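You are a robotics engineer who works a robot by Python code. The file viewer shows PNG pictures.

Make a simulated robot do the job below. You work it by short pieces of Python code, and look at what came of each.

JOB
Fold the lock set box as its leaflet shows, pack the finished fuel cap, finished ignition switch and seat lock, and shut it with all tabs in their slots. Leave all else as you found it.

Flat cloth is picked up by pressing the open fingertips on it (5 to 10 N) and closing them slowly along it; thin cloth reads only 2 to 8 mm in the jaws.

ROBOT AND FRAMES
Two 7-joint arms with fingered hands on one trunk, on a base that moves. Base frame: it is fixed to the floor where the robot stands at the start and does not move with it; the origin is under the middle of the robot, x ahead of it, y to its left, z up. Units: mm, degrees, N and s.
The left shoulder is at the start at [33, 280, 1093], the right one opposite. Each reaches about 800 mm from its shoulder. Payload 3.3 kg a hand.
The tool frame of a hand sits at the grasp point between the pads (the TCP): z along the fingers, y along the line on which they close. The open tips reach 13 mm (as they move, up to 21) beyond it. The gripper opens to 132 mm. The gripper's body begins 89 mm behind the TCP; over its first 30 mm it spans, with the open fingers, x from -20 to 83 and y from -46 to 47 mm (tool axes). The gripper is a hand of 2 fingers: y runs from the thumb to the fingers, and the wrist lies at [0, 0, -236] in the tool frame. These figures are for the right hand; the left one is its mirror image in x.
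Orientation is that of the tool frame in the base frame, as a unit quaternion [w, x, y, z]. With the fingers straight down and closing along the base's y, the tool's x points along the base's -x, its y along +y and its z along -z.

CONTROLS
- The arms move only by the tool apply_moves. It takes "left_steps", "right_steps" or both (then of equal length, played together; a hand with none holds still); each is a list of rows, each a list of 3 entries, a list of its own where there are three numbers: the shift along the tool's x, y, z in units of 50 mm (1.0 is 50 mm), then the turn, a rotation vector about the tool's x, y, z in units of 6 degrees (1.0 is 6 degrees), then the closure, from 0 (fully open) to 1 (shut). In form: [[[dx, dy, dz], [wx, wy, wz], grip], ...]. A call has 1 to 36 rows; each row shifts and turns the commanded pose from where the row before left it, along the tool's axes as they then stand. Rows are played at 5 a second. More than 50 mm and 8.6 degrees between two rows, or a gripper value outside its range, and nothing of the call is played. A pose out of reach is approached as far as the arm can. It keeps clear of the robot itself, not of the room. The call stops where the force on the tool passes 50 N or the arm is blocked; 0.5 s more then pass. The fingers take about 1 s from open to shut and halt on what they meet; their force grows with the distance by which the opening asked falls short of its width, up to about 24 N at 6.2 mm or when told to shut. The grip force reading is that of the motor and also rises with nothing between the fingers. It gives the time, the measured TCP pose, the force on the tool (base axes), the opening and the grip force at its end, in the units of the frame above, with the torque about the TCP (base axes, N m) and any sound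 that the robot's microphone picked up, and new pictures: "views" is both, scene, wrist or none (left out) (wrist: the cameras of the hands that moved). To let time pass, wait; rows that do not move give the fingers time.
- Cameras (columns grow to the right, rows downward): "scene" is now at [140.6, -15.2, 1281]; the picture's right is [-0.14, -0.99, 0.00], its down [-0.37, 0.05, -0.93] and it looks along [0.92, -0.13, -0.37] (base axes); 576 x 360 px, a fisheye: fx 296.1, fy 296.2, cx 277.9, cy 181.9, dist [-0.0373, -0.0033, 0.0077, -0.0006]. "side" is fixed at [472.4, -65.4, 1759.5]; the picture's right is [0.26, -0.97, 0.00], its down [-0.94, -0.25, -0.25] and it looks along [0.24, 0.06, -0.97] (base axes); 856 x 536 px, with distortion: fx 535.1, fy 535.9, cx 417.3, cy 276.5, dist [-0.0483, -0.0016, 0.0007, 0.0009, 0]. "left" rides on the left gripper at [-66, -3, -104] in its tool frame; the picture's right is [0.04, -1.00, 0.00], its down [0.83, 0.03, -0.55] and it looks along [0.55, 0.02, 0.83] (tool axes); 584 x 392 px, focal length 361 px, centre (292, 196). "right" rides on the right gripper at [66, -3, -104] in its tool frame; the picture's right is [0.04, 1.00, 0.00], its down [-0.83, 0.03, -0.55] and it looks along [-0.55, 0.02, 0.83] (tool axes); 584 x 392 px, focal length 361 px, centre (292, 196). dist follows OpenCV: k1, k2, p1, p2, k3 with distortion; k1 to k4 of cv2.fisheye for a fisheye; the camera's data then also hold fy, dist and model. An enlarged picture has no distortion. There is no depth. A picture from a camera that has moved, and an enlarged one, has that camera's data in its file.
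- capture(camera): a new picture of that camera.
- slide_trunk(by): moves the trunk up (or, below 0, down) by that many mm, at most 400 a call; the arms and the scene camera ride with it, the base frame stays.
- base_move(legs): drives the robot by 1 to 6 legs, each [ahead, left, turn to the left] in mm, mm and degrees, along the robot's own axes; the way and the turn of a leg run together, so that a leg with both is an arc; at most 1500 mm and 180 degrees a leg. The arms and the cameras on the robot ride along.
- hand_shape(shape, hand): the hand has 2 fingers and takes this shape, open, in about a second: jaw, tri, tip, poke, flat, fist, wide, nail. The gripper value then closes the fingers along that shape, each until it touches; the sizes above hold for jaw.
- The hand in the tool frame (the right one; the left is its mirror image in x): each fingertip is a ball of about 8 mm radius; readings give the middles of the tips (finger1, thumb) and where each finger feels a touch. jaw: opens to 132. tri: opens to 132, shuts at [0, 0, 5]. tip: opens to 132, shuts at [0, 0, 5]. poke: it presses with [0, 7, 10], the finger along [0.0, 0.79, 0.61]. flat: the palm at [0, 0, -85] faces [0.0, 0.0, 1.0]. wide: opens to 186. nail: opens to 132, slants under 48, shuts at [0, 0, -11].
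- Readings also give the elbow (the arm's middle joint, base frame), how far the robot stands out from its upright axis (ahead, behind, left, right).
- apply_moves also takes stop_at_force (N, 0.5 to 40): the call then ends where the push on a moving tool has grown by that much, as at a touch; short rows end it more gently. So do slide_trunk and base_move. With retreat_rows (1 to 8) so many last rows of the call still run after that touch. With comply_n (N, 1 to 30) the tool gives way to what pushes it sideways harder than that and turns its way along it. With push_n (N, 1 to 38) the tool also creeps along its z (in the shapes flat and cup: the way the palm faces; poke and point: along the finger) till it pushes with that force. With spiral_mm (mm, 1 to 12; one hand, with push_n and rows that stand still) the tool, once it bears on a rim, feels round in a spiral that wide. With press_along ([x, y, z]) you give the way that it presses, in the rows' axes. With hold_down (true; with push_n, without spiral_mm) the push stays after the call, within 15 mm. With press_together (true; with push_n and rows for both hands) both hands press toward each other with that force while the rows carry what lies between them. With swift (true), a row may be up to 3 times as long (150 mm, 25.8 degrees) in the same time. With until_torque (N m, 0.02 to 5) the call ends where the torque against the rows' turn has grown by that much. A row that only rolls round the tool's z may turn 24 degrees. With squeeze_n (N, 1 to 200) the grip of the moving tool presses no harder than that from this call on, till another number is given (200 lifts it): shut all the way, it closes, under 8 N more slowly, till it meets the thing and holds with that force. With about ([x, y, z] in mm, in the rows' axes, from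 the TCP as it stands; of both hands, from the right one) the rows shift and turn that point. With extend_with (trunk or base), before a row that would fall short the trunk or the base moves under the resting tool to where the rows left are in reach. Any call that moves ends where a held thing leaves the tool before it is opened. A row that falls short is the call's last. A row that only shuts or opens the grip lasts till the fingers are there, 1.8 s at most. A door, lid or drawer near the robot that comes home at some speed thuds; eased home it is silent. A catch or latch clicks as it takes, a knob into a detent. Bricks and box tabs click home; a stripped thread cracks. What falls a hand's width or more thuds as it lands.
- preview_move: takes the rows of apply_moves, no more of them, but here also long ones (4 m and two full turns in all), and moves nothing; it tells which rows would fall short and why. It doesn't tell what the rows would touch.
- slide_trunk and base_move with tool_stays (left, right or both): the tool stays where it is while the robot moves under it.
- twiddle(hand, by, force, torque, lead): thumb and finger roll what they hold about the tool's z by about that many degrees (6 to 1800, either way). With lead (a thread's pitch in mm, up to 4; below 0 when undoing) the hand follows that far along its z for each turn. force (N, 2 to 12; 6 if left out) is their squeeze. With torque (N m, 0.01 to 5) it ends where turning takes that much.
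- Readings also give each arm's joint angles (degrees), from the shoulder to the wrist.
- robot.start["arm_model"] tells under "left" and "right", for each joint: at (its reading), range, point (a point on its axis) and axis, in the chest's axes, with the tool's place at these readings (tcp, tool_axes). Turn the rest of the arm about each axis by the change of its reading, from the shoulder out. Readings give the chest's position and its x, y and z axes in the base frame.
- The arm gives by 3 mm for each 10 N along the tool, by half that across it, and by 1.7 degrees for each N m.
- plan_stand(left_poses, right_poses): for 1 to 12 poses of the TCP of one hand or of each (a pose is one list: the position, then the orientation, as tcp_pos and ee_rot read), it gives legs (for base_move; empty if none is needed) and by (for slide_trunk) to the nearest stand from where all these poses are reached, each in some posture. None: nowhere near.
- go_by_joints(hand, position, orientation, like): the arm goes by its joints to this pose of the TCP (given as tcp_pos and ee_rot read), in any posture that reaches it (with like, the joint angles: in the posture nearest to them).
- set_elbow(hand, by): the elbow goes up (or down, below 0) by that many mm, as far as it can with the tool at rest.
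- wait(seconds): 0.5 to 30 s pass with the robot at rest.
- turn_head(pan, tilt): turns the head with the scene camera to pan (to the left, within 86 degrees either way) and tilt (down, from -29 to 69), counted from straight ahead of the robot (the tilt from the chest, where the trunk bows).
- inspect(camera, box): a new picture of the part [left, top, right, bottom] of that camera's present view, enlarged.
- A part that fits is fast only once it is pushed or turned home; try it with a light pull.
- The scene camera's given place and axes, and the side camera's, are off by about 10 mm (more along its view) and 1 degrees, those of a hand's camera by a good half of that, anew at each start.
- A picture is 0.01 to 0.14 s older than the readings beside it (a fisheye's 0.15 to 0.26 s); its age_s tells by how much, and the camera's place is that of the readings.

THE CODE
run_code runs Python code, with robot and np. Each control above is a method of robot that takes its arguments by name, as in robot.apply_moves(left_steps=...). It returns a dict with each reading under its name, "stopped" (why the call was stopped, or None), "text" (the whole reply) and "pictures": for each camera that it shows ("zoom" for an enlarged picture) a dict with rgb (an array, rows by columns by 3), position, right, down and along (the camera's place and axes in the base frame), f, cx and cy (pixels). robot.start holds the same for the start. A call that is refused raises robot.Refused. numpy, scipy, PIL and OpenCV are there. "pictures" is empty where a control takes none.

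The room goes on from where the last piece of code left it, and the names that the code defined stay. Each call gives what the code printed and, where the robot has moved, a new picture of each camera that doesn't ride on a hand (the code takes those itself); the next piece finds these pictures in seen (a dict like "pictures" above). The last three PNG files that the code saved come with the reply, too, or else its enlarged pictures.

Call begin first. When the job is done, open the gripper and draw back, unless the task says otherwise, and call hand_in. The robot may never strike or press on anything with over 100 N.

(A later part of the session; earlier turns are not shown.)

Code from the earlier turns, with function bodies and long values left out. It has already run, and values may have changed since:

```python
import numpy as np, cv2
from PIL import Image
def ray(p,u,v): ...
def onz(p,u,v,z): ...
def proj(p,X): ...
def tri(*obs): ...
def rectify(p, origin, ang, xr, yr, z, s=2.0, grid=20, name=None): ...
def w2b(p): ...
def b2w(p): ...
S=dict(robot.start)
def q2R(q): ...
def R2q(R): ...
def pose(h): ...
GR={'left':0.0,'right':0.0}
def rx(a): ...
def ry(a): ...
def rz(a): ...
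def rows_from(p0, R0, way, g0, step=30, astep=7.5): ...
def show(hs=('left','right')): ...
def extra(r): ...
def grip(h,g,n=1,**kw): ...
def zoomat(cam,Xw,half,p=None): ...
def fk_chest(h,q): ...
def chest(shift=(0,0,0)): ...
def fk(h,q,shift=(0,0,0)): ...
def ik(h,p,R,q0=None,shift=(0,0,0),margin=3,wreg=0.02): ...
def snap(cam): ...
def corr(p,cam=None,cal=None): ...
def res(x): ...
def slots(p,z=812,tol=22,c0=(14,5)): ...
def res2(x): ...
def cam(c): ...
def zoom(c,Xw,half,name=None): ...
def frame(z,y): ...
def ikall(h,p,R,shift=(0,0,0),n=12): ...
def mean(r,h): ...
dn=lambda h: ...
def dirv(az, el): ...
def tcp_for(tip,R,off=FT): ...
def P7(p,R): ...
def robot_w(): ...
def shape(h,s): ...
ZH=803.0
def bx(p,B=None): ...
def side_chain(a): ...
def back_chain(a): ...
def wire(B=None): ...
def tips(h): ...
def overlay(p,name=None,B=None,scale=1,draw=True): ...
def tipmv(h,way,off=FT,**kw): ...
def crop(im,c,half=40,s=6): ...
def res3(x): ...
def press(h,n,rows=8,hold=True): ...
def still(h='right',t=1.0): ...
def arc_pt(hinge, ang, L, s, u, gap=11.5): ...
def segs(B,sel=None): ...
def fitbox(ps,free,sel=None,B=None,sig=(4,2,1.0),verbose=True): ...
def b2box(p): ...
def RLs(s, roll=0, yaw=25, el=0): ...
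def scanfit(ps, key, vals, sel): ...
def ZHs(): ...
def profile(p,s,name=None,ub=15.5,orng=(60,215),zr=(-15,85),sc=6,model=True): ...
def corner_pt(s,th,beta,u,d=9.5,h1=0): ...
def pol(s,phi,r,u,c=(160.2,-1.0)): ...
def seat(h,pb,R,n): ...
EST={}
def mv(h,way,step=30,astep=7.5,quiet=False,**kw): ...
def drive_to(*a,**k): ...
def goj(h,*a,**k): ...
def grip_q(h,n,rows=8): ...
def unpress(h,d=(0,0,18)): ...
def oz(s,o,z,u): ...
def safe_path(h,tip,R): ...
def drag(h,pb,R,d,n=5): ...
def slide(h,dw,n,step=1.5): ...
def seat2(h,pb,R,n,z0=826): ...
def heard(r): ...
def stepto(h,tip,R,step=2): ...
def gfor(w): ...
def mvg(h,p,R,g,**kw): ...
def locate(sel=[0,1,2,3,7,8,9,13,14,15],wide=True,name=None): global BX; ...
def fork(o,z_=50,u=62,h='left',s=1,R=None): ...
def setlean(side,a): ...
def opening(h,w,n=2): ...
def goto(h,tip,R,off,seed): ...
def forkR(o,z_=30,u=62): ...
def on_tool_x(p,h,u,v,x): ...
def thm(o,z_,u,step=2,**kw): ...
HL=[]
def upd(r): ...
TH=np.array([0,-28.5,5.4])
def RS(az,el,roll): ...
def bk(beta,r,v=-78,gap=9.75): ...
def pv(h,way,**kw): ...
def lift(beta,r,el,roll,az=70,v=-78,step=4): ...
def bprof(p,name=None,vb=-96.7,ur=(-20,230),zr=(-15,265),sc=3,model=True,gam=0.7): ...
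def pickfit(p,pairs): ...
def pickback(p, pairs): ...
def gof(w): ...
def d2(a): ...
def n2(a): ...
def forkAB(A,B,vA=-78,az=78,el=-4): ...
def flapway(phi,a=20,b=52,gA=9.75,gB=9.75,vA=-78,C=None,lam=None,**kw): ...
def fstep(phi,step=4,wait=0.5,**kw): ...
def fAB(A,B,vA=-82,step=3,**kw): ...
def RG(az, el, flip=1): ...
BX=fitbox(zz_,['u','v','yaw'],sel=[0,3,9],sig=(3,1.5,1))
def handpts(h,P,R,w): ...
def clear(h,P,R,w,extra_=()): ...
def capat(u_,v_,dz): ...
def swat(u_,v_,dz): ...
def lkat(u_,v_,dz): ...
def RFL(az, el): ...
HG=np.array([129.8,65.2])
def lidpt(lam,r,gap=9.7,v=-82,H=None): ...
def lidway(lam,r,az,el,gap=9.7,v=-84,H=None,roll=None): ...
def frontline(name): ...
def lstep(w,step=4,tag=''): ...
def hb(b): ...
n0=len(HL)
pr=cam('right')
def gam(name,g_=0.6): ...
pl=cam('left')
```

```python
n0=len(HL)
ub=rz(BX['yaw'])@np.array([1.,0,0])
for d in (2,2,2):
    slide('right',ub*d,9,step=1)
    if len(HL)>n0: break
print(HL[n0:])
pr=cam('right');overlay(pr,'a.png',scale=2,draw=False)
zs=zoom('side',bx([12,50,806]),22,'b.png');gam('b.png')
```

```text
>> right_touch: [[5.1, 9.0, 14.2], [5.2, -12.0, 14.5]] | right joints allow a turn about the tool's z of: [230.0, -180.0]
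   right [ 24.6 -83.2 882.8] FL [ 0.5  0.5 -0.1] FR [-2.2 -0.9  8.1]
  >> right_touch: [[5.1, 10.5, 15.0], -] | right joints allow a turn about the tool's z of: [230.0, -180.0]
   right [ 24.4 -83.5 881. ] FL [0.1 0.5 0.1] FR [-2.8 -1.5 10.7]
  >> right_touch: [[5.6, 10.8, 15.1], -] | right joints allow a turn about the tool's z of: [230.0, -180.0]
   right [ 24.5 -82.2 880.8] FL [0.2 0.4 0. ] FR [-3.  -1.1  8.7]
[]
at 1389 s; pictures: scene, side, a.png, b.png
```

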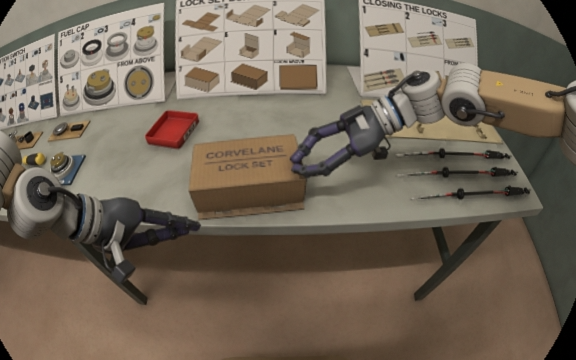

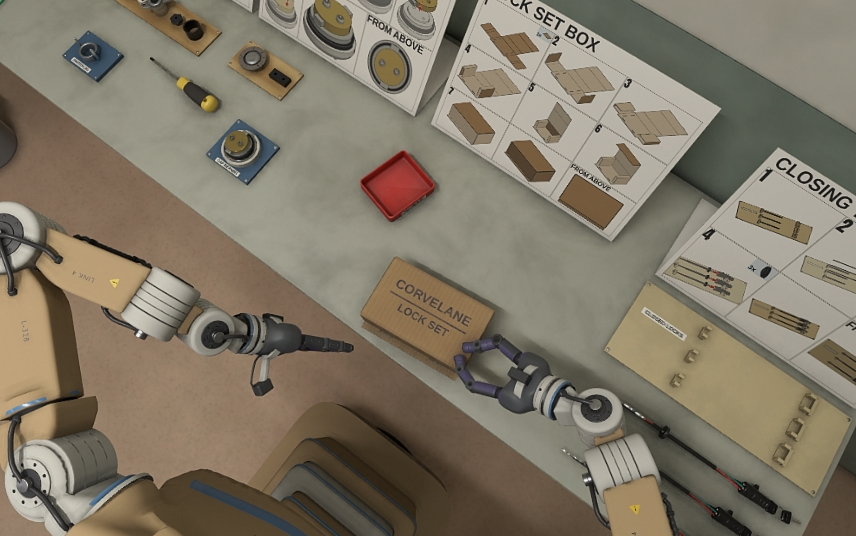

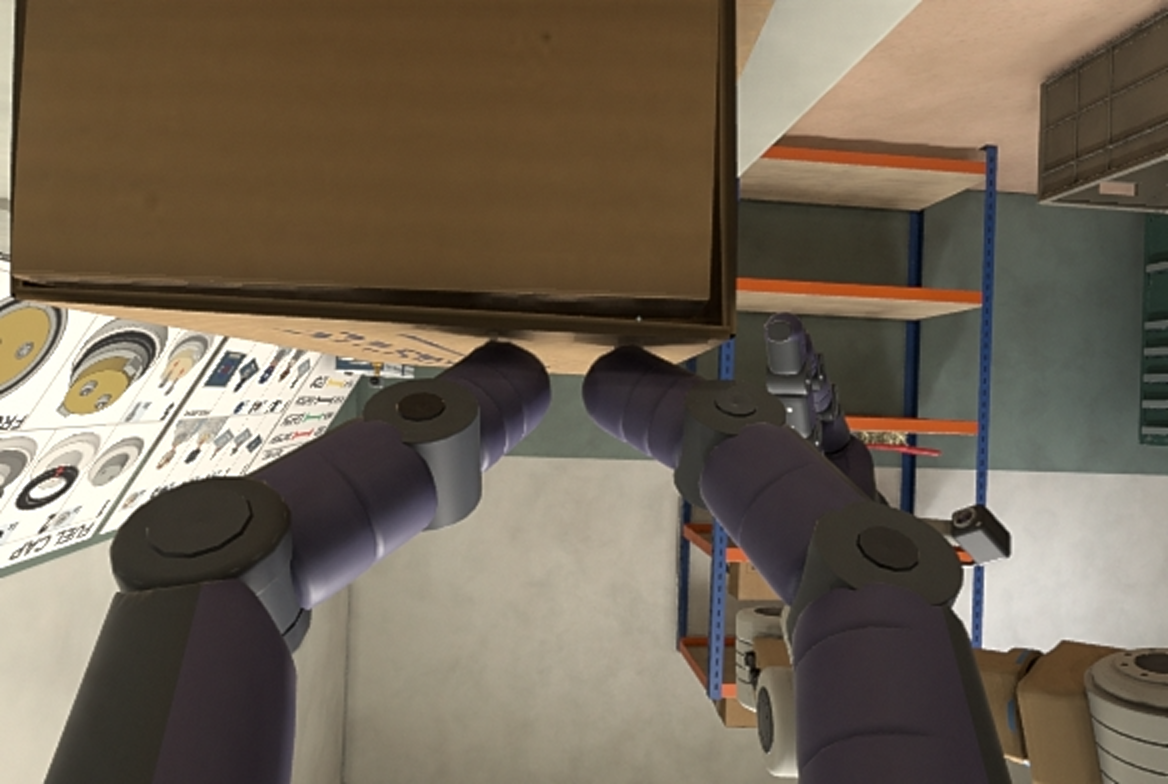

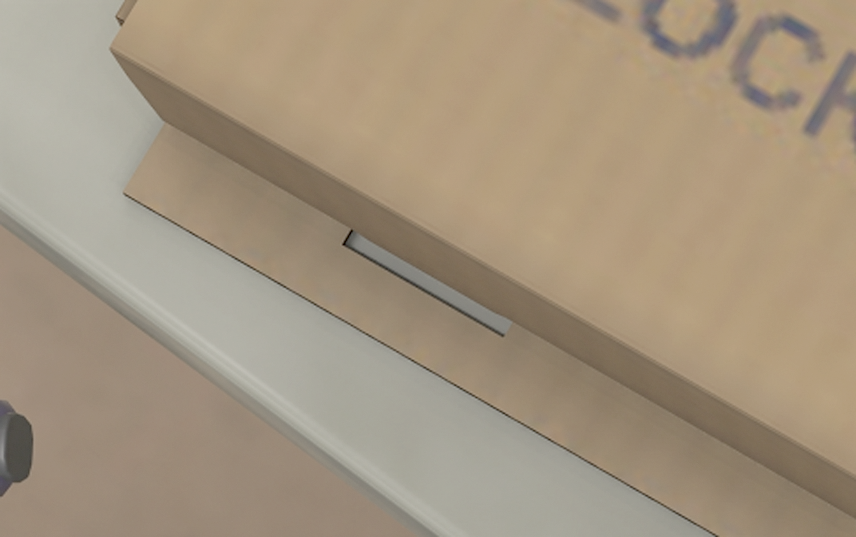

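```python
n0=len(HL)
RPu=RFL(-45,-50)
way=[(tcp_for(bx([-30,20,ZH+54]),RPu),RPu,0),(tcp_for(bx([-6,0,ZH+54]),RPu),RPu,0)]
if pv('left',way): mv('left',way,step=8,quiet=True,stop_at_force=3)
for uu in (-2,0,2,4,6,8):
    stepto('left',bx([uu,0,ZH+54]),RPu,step=1)
    r=upd(robot.wait(seconds=0.5));f=rz(-BX['yaw'])@mean(r,'left');print('      L',f,'R',rz(-BX['yaw'])@mean(r,'right'))
    if f[0]<-3.5 or len(HL)>n0: break
pr=cam('right');overlay(pr,'a.png',scale=2,draw=False)
zs=zoom('side',bx([12,50,806]),22,'b.png');gam('b.png')
```

```text
5 every row is in reach
   [-1.1  0.2 57.1] F [0.2 0.7 0. ] []
      L [-0.   0.1 -0.2] R [ 0.6 -0.7  8.4]
   [ 0.8  0.1 55. ] F [-2.1 -0.1 -0.2] []
      L [-2.3 -0.4 -0.6] R [1.8 0.1 8. ]
   [ 1.6 -1.1 54.9] F [-5.5 -0.1  0. ] []
      L [-5.5  1.2  0.8] R [ 1.4 -0.7  7.9]
at 1399 s; pictures: scene, side, a.png, b.png
```

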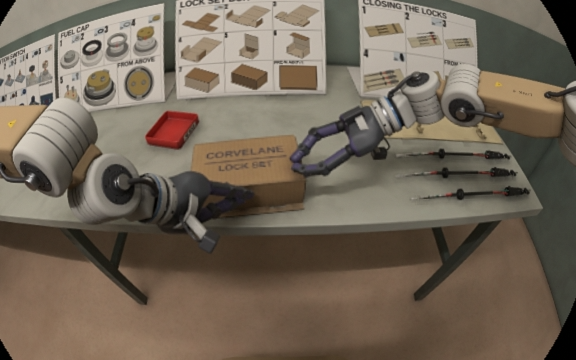

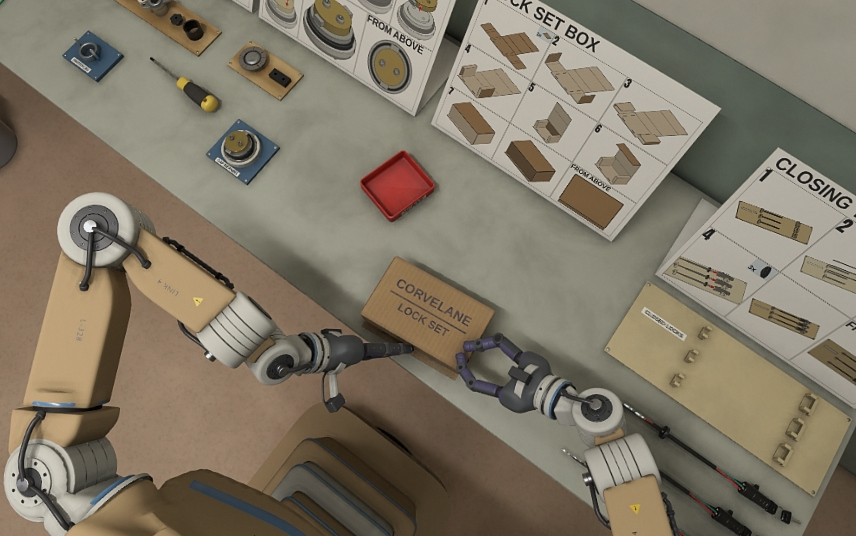

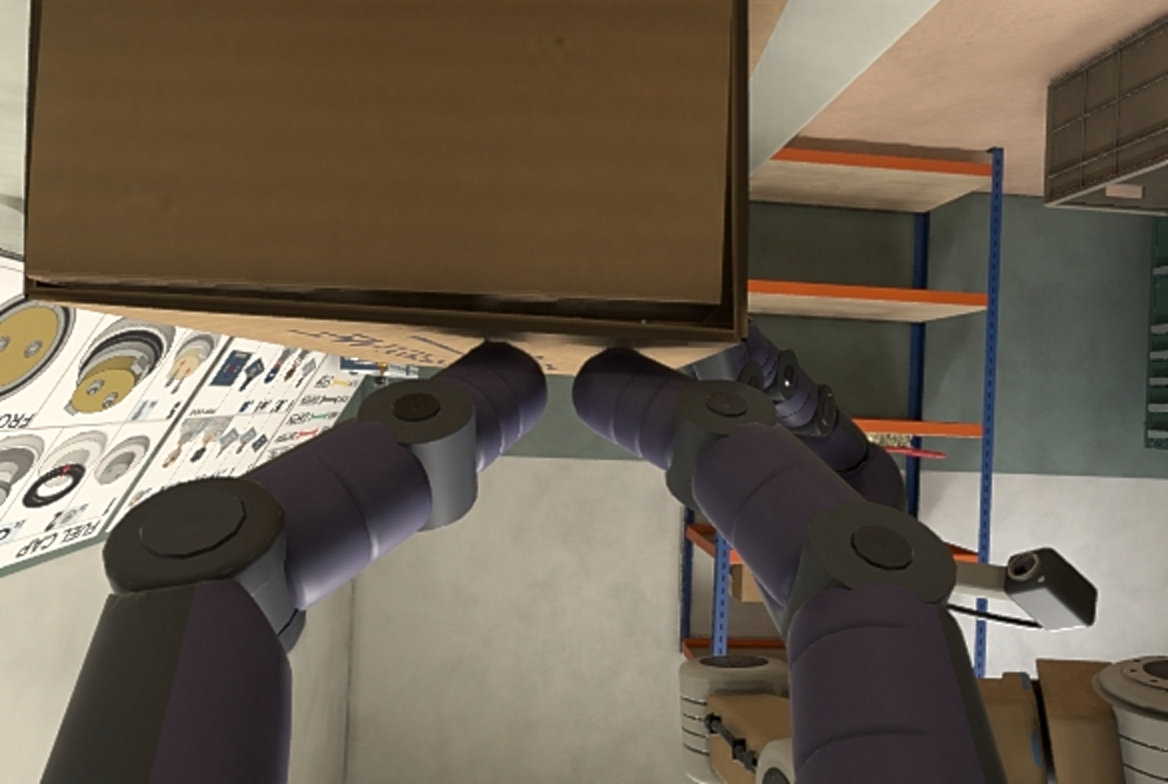

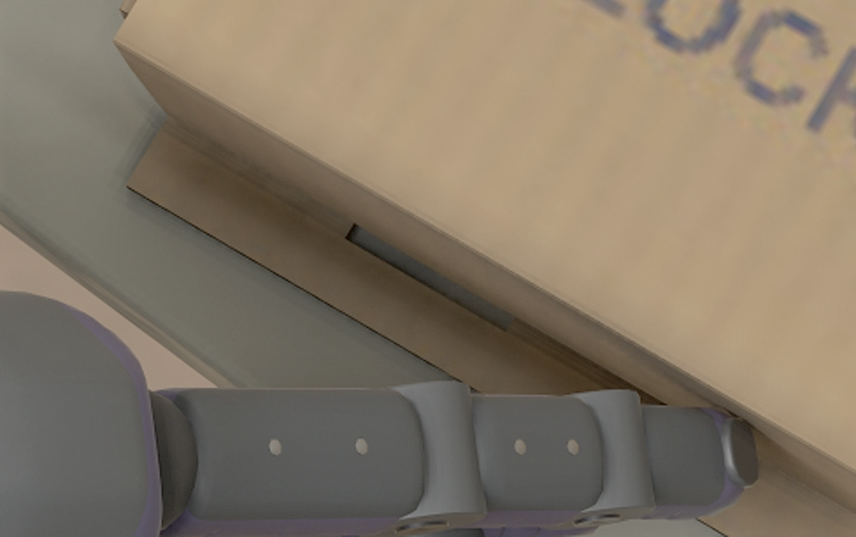

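```python
tipmv('left',[(bx([-15,0,ZH+54]),RPu),(bx([-45,90,ZH+60]),RFL(-55,-54))],quiet=True,step=10)
BX['u']+=1.2
EST.pop('right',None)
for lam,el in ((175,-34),(168,-33),(160,-31),(150,-28)):
    lstep(lidway(lam,95,86,el),tag=lam,step=4)
still(t=2)
pr=cam('right');overlay(pr,'a.png',scale=2,draw=False);bprof(pr,'b.png',ur=(-20,150),zr=(0,140),sc=5,model=False)
zc=zoom('scene',bx([15,0,835]),60,'c.png')
```

```text
175 [ 36.8 -84.   79.8] F [-0.4  0.2  1.4] M2 -0.12 L [-45.6  90.6 865.1] [-0.2  0.1  0.1] [None, [5.0, -12.1, 13.7]]
168 [ 39.8 -82.9  91.2] F [0.2 0.6 0.6] M2 -0.06 L [-45.6  90.7 865.1] [-0.2  0.   0.1] [None, [4.7, -12.1, 13.8]]
160 [ 45.2 -83.8 105.4] F [0.1 0.3 0.1] M2 -0.01 L [-45.6  90.6 865. ] [ 0.3 -0.3 -0.1] None
150 [ 53.1 -85.  120. ] F [0.1 0.3 0. ] M2 -0.01 L [-45.6  90.6 865. ] [0.3 0.  0.2] None
    left meanF [-0.08, -0.04, 0.18] tip [-39.6  79.  865. ] 
    right meanF [0.12, 0.19, -0.02] tip [ 70.7 -80.4 926.9]
at 1411 s; pictures: scene, side, a.png, b.png, c.png
```

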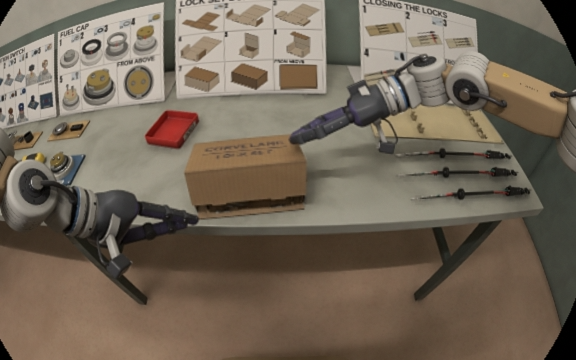

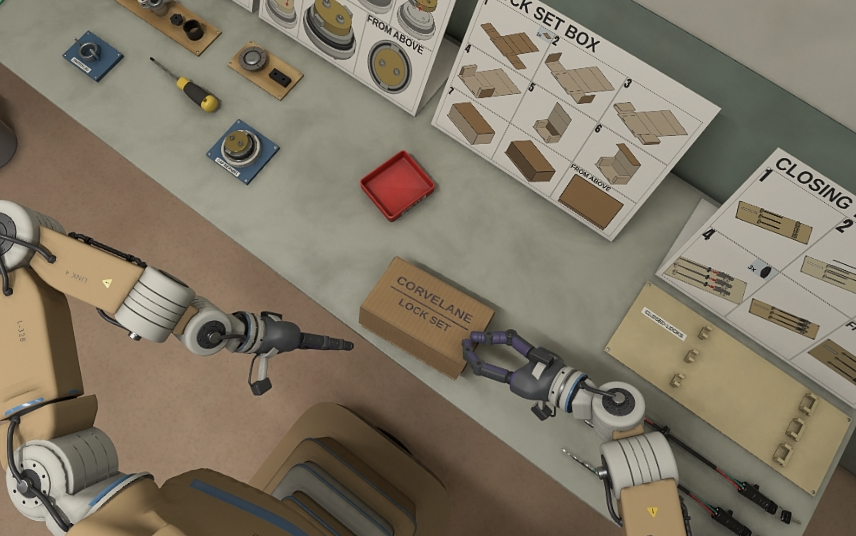

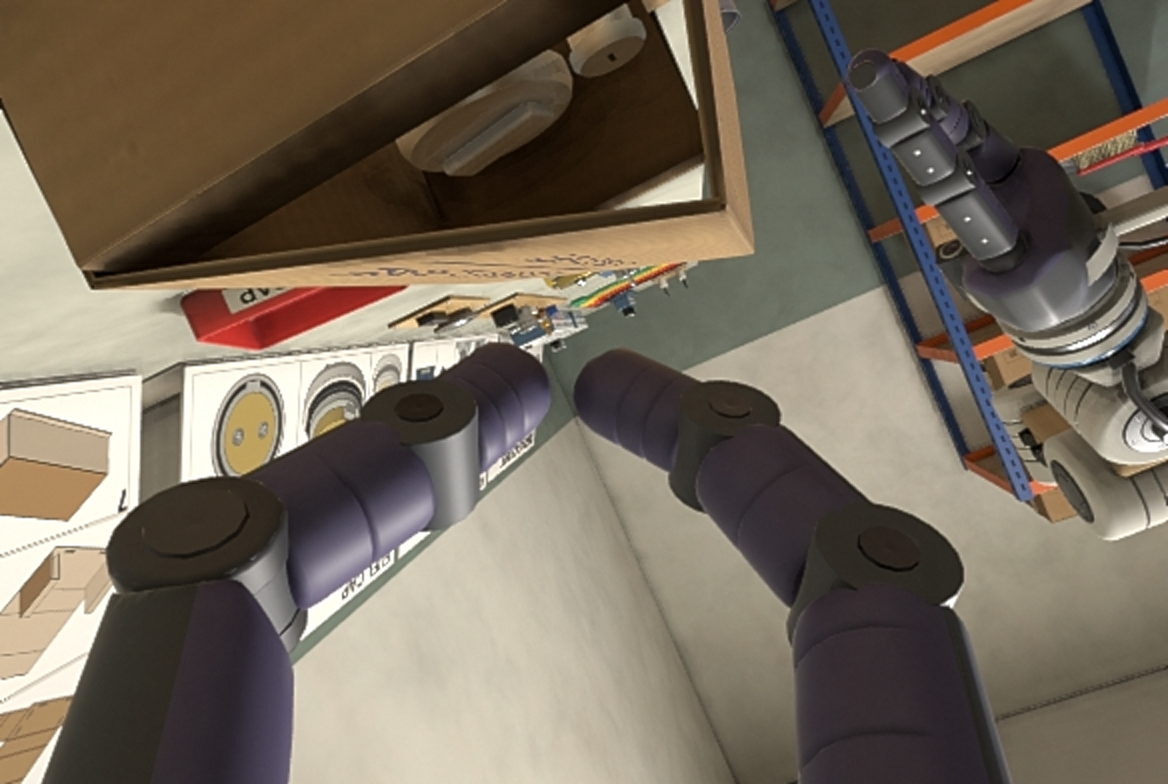

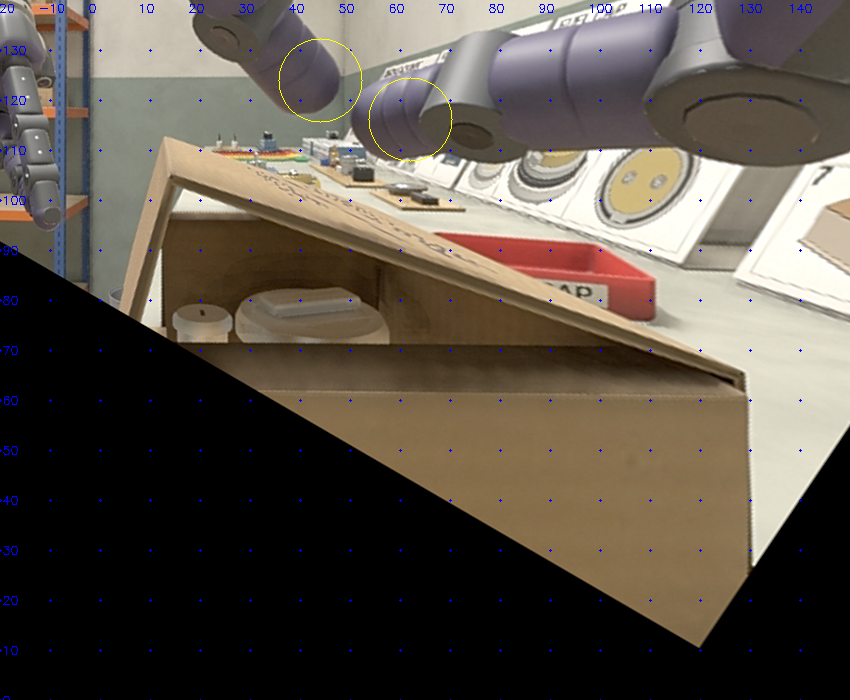

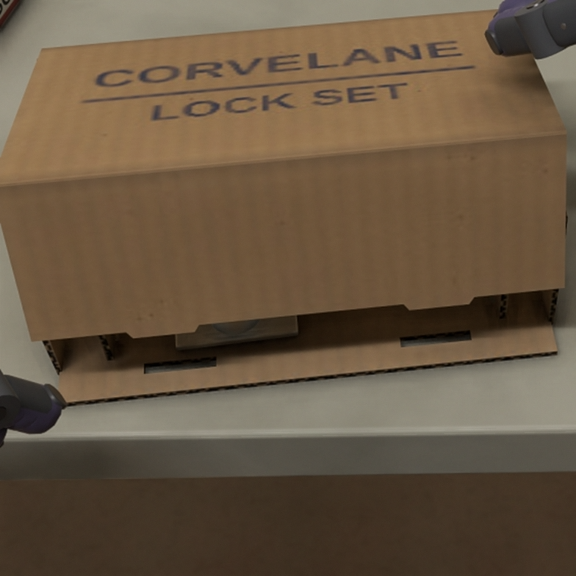

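```python
tipmv('left',[(bx([-30,170,ZH+90]),RFL(-70,-40))],quiet=True,step=20)
shape('left','jaw');opening('left',39)
RLS=frame(dirv(-86+BX['yaw'],-13),dirv(184+BX['yaw'],0))
def lth(u_,z_,v_=85): return (tcp_for(bx([u_,v_,ZH+z_]),RLS,TH),RLS,GR['left'])
way=[lth(26,130,160),lth(26,79,125)]
if pv('left',way+[lth(26,79),lth(40,103),lth(8,76)]): mv('left',way,step=15)
print([b2box(t)-[0,0,ZH] for t in tips('left')])
pl=cam('left');overlay(pl,'a.png',scale=2,draw=False);bprof(pl,'b.png',vb=96.7,ur=(-30,140),zr=(0,140),sc=5,model=False)
```

```text
open 39.7 0.1 [array([-33.6, 182. ,  92.9]), array([-40.9, 216.5,  50.9])] [] []
21 every row is in reach
  >> left joints allow a turn about the tool's z of: [150.0, -200.0]
left p [ -1.1 119.9 882.1] z [0.18, -0.96, -0.22] y [-0.98, -0.19, 0.01] F [0.5 0.3 0.2] M [-0.0, 0.01, 0.02] w 39.8 gf 0.1 tips [[-0.4, 26.4, 5.0], [0.2, -28.4, 4.8]] q [86.2, 69.2, -112.5, 106.5, 2.3, 38.0, -24.3]
[array([-28.4, 119.8,  77.8]), array([ 26.3, 123.5,  78. ])]
at 1421 s; pictures: scene, side, a.png, b.png
```

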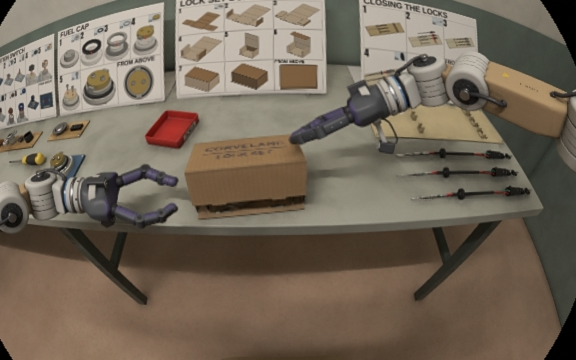

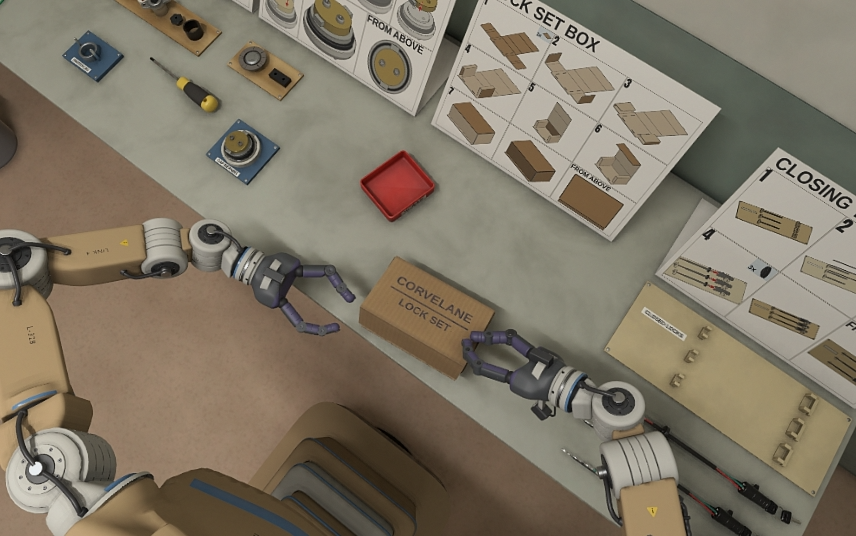

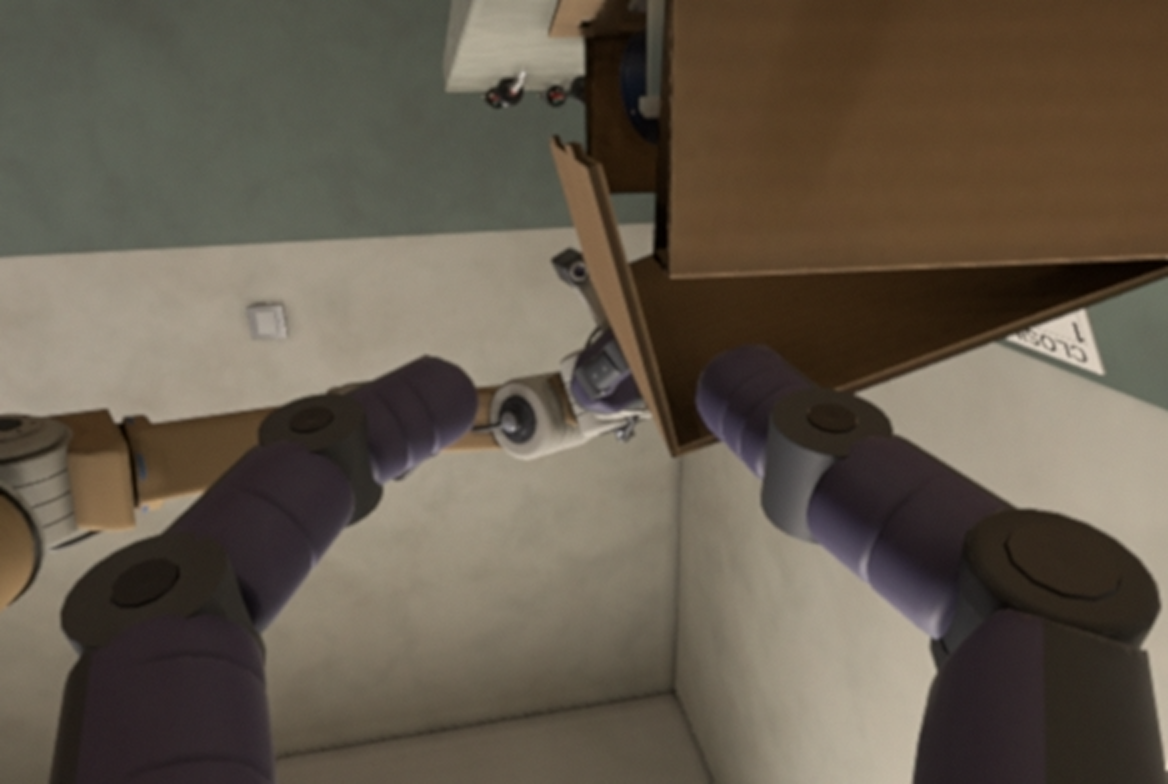

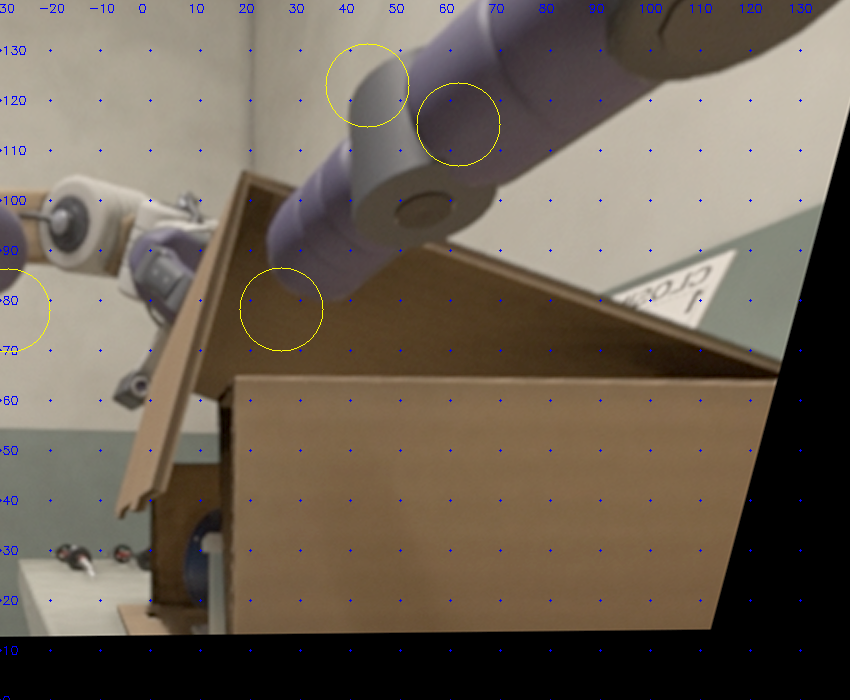

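```python
show()
print(BX)
bprof(cam('left'),'b.png',vb=96.7,ur=(-30,140),zr=(0,140),sc=5,model=False)
```

```text
left p [ -1.1 119.9 882.1] z [0.18, -0.96, -0.22] y [-0.98, -0.19, 0.01] F [0.5 0.3 0.2] M [-0.0, 0.01, 0.02] w 39.8 gf 0.1 tips [[-0.4, 26.4, 5.0], [0.2, -28.4, 4.8]] q [86.2, 69.2, -112.5, 106.5, 2.3, 38.0, -24.3]
right p [ 79.7 -86.3 924.2] z [-0.05, 0.88, -0.47] y [-0.88, 0.18, 0.44] F [0.5 0.3 0.8] M [-0.01, -0.03, -0.03] w 4.8 gf 0.1 tips [[0.3, 10.4, 5.4], [-0.3, -10.7, 3.4]] q [101.2, 28.0, -109.8, 76.4, -15.1, 44.5, 15.6]
{'u': 16.919728867877556, 'v': -5.219163894947849, 'yaw': 7.144239023305933, 'R': [90, 90, 90], 'L': [90, 90, 90], 'B': [70.1, -0.3, 94.9]}
at 1421 s; pictures: b.png
```

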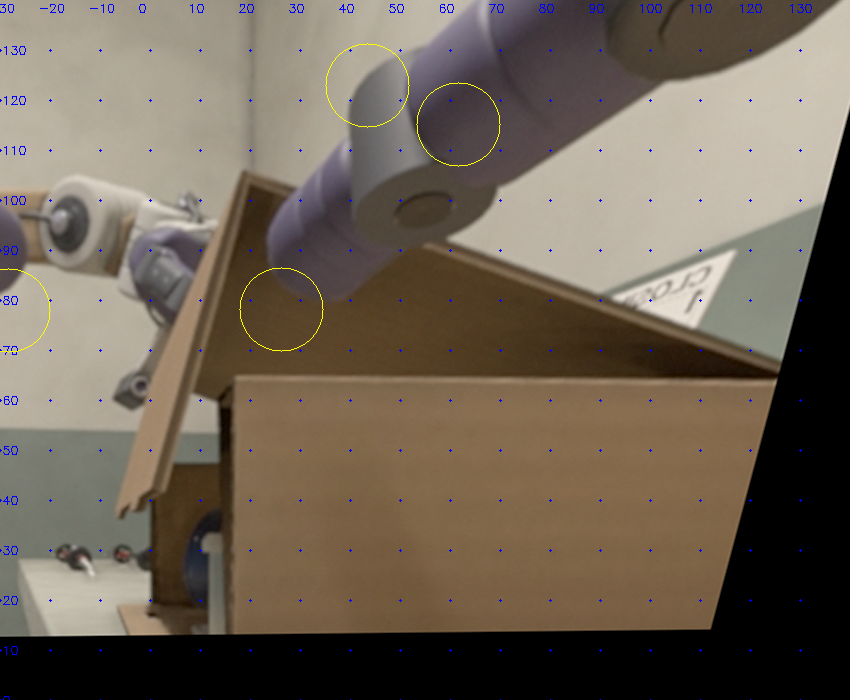

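```python
for c in ('left','side','scene'):
    Image.fromarray(cam(c)['rgb']).save(c+'.png')
print([b2box(t)-[0,0,ZH] for t in tips('left')],[b2box(t)-[0,0,ZH] for t in tips('right')],GR,HG)
```

```text
[array([-28.4, 119.8,  77.8]), array([ 26.3, 123.5,  78. ])] [array([ 43.5, -80.6, 123. ]), array([ 61.7, -88.2, 115.1])] {'left': 0.7011976047904191, 'right': 0.969} [129.8  65.2]
at 1421 s; pictures: left.png, side.png, scene.png
```

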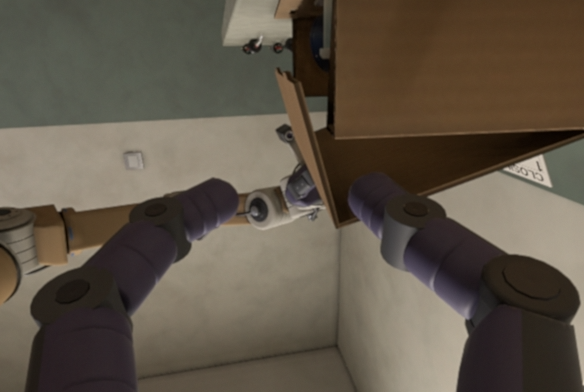

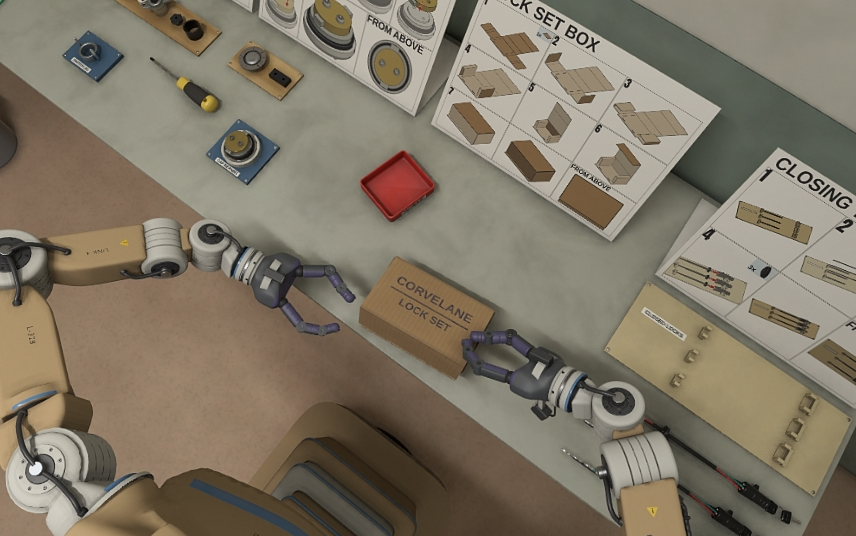

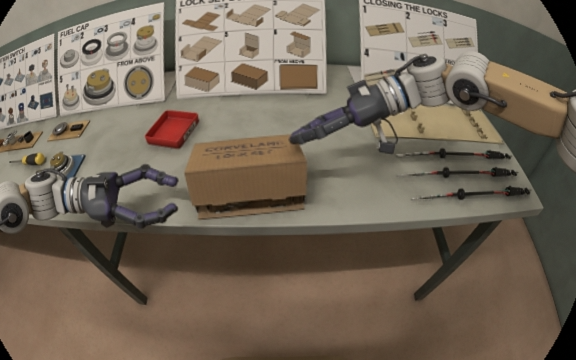

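```python
def lrep(tag=''):
    r2=upd(robot.wait(seconds=0.5))
    print(tag,'Lthumb',b2box(tips('left')[1])-[0,0,ZH],'FL',rz(-BX['yaw'])@mean(r2,'left'),'FR',rz(-BX['yaw'])@mean(r2,'right'),r2.get('left_touch'),r2.get('right_touch'))
mv('left',[lth(26,79,100),lth(26,79,86)],step=8,quiet=True);lrep()
a=bprof(cam('left'),None,vb=96.7,ur=(-30,140),zr=(20,140),sc=5,model=False)
mv('left',[lth(32,90,86),lth(38,101,86)],step=4,quiet=True);lrep()
b=bprof(cam('left'),None,vb=96.7,ur=(-30,140),zr=(20,140),sc=5,model=False)
Image.fromarray(np.vstack([a,b])).save('b.png')
```

```text
Lthumb [26.3 88.5 79.5] FL [ 0.1 -0.1  0.2] FR [-0.3  0.   0.3] None None
 Lthumb [ 36.4  87.2 102.1] FL [-0.2 -0.1 -0.2] FR [ 0.1 -0.3 -0.1] [None, [7.2, -36.3, -5.9]] None
at 1426 s; pictures: scene, side, b.png
```

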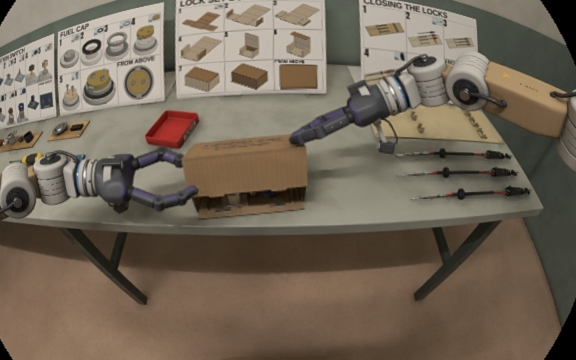

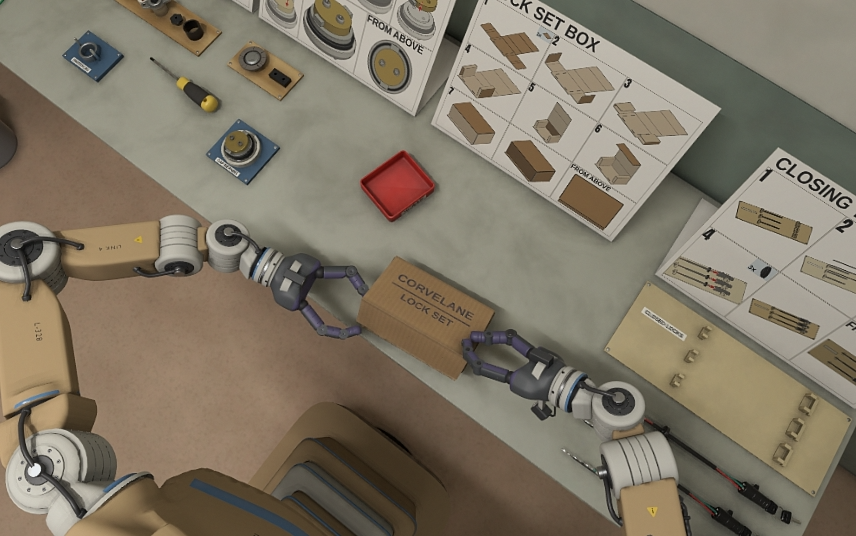

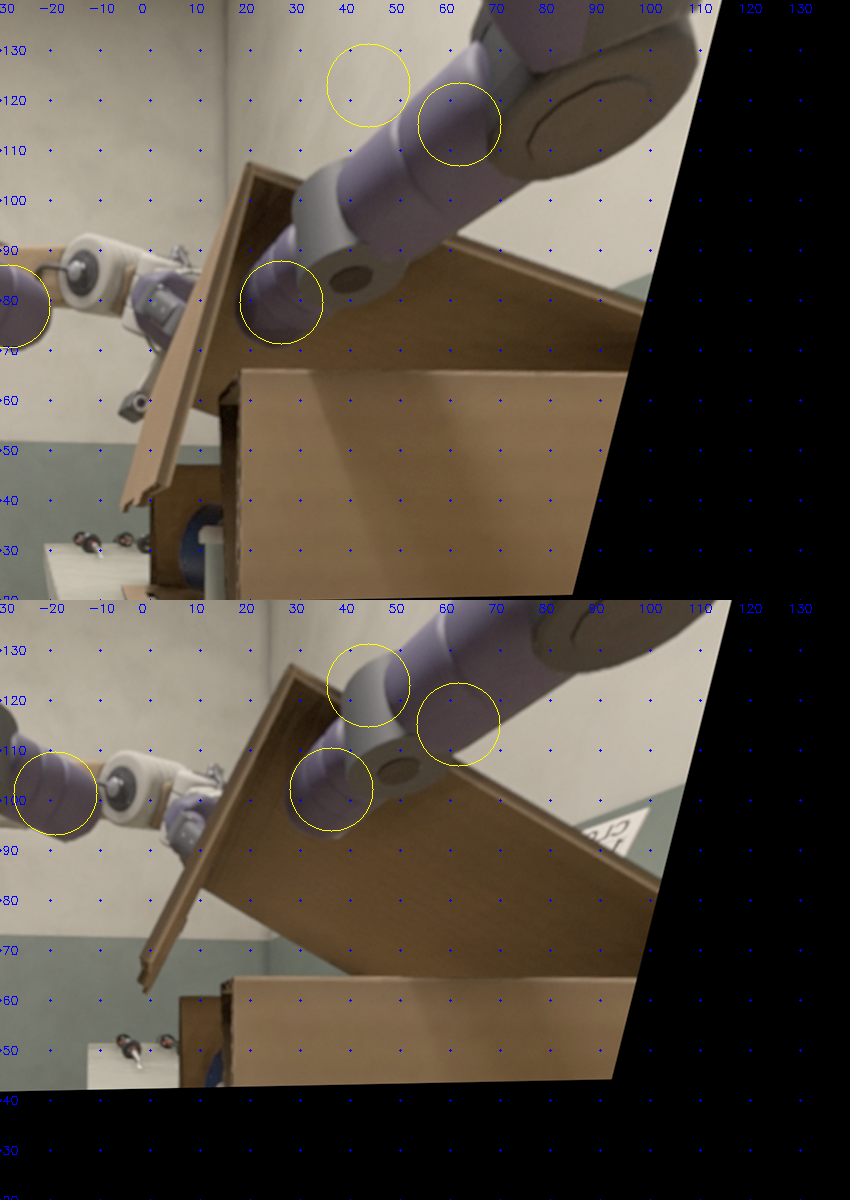

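```python
def lpic(ur=(-30,110),zr=(30,140),sc=6):
    return bprof(cam('left'),None,vb=96.7,ur=ur,zr=zr,sc=sc,model=False)
a=lpic()
mv('left',[lth(28,88,86),lth(22,79,86)],step=4,quiet=True);lrep()
b=lpic()
Image.fromarray(np.vstack([a,b])).save('b.png')
```

```text
Lthumb [23.5 87.7 78.9] FL [-0.2  0.2 -0. ] FR [0.  0.3 0.3] None None
at 1428 s; pictures: scene, side, b.png
```

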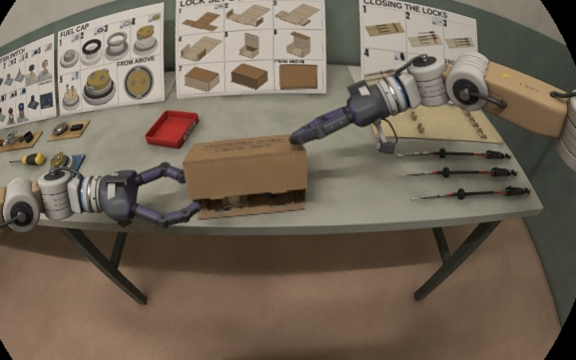

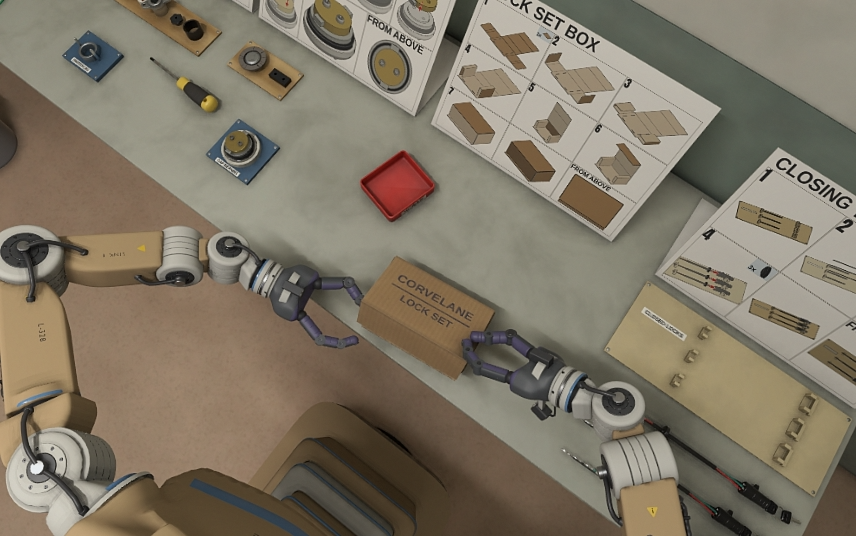

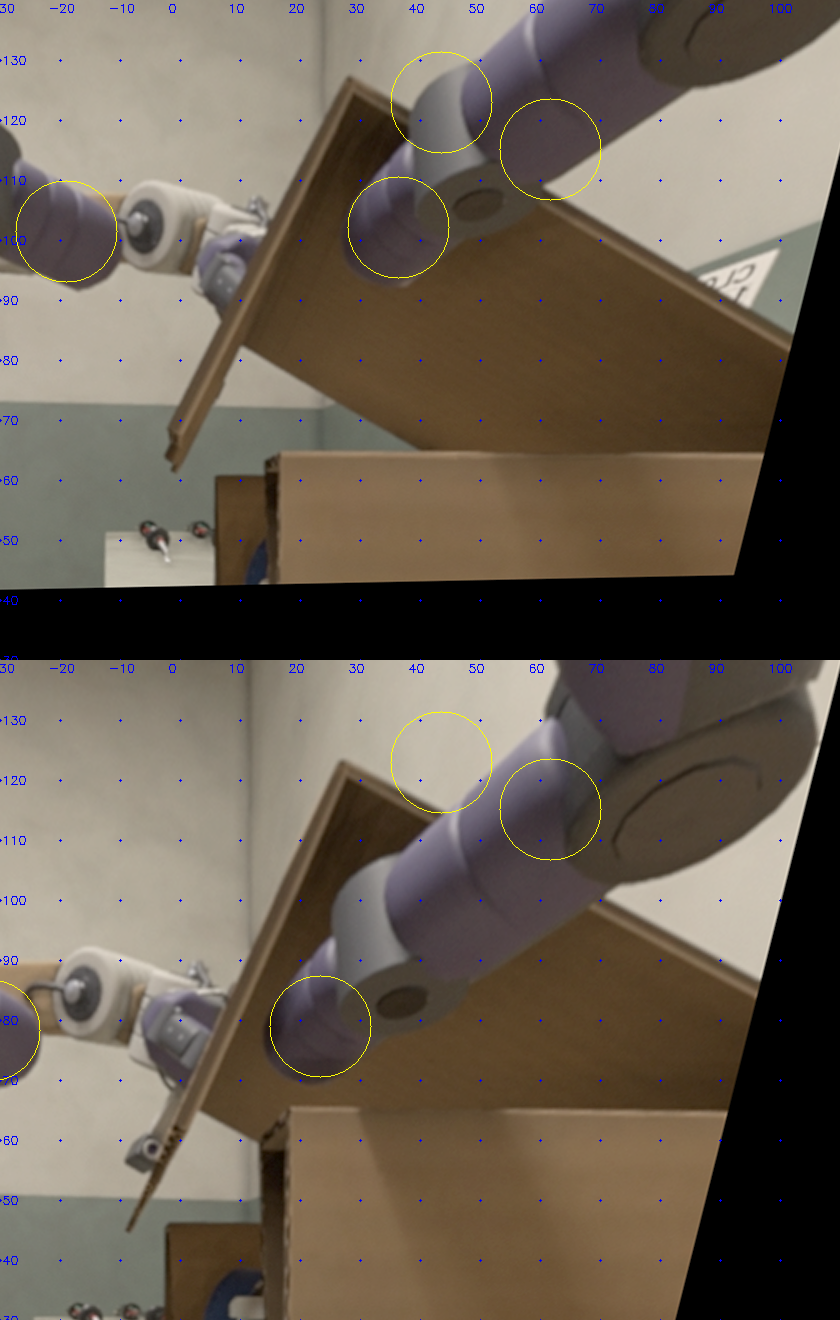

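```python
from scipy.ndimage import gaussian_filter1d
def edgefit(im,ur,zr,sc,p0,p1,side,half=4,n=30):
    # finds the edge (light background -> cardboard) along segment p0-p1; side: unit normal to the outside
    p0=np.array(p0,float);p1=np.array(p1,float);d=(p1-p0)/np.linalg.norm(p1-p0);nn=np.array([-d[1],d[0]])*side
    ts=np.arange(-half,half,0.1);out=[]
    f=im.astype(np.float32);ch=f[...,2]
    for s in np.linspace(0,1,n):
        c=p0+(p1-p0)*s;Q=c+ts[:,None]*nn
        x=((Q[:,0]-ur[0])*sc).astype(np.float32);y=((zr[1]-Q[:,1])*sc).astype(np.float32)
        v=cv2.remap(ch,x[None],y[None],cv2.INTER_LINEAR)[0];gd=gaussian_filter1d(v,3,order=1)
        k=np.argmax(gd);out.append((*Q[k],gd[k]))
    o=np.array(out);P=o[:,:2];w=np.ones(len(P),bool)
    for it in range(4):
        m=P[w].mean(0);_,_,Vt=np.linalg.svd(P[w]-m);dd=Vt[0]*np.sign(Vt[0]@d);e=(P-m)@np.array([-dd[1],dd[0]]);w=np.abs(e)<max(0.2,np.percentile(np.abs(e),70))
    return m,dd,np.std(e[w])
def flapmeas(c0,fa,la,lseg=((2,14),(52,72)),name=None):
    ur,zr,sc=(-30,110),(30,140),6
    im=lpic(ur,zr,sc);c0=np.array(c0,float)
    df=np.array([np.cos(np.radians(fa)),np.sin(np.radians(fa))]);dl=-np.array([np.cos(np.radians(la)),np.sin(np.radians(la))])
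    m,d,e=edgefit(im,ur,zr,sc,c0+3*df,c0+60*df,-1,half=5,n=50)
    ms=[edgefit(im,ur,zr,sc,c0+a*dl,c0+b*dl,1,half=4,n=15)[0] for a,b in lseg]
    d2=(ms[0]-ms[1])/np.linalg.norm(ms[0]-ms[1])
    t=np.linalg.solve(np.array([d,-d2]).T,ms[0]-m);cc=m+t[0]*d
    A=np.degrees(np.arctan2(d[1],d[0]))%360;L=np.degrees(np.arctan2(d2[1],d2[0]))%360
    print('corner',cc,'flap',round(A,2),'lid',round(L,2),'B3',round(A-L,2),'res',round(e,2))
    xy=lambda p:(int((p[0]-ur[0])*sc),int((zr[1]-p[1])*sc))
    im=im.copy()
    for s in range(0,70,6): cv2.circle(im,xy(cc+s*d),1,(255,0,0),-1)
    for s in range(0,80,6): cv2.circle(im,xy(cc-s*d2),1,(255,0,0),-1)
    if name: Image.fromarray(im).save(name)
    return im,cc,A,L
a,*_=flapmeas((27,123),245,152)
mv('left',[lth(18,76.5,86)],step=3,quiet=True);lrep()
mv('left',[lth(14,75,86)],step=2,quiet=True);lrep()
b=lpic()
Image.fromarray(np.vstack([a,b])).save('b.png')
```

```text
corner [ 25.6 124.3] flap 249.52 lid 152.07 B3 97.45 res 0.58
 Lthumb [18.3 87.6 78.1] FL [ 0.2 -0.  -0.5] FR [-0.1  0.1  0.1] None None
 Lthumb [12.7 87.5 76.8] FL [ 0.2 -0.2 -0.1] FR [-0.1 -0.1  0.3] [None, [2.7, -20.7, 3.3]] None
at 1431 s; pictures: scene, side, b.png
```

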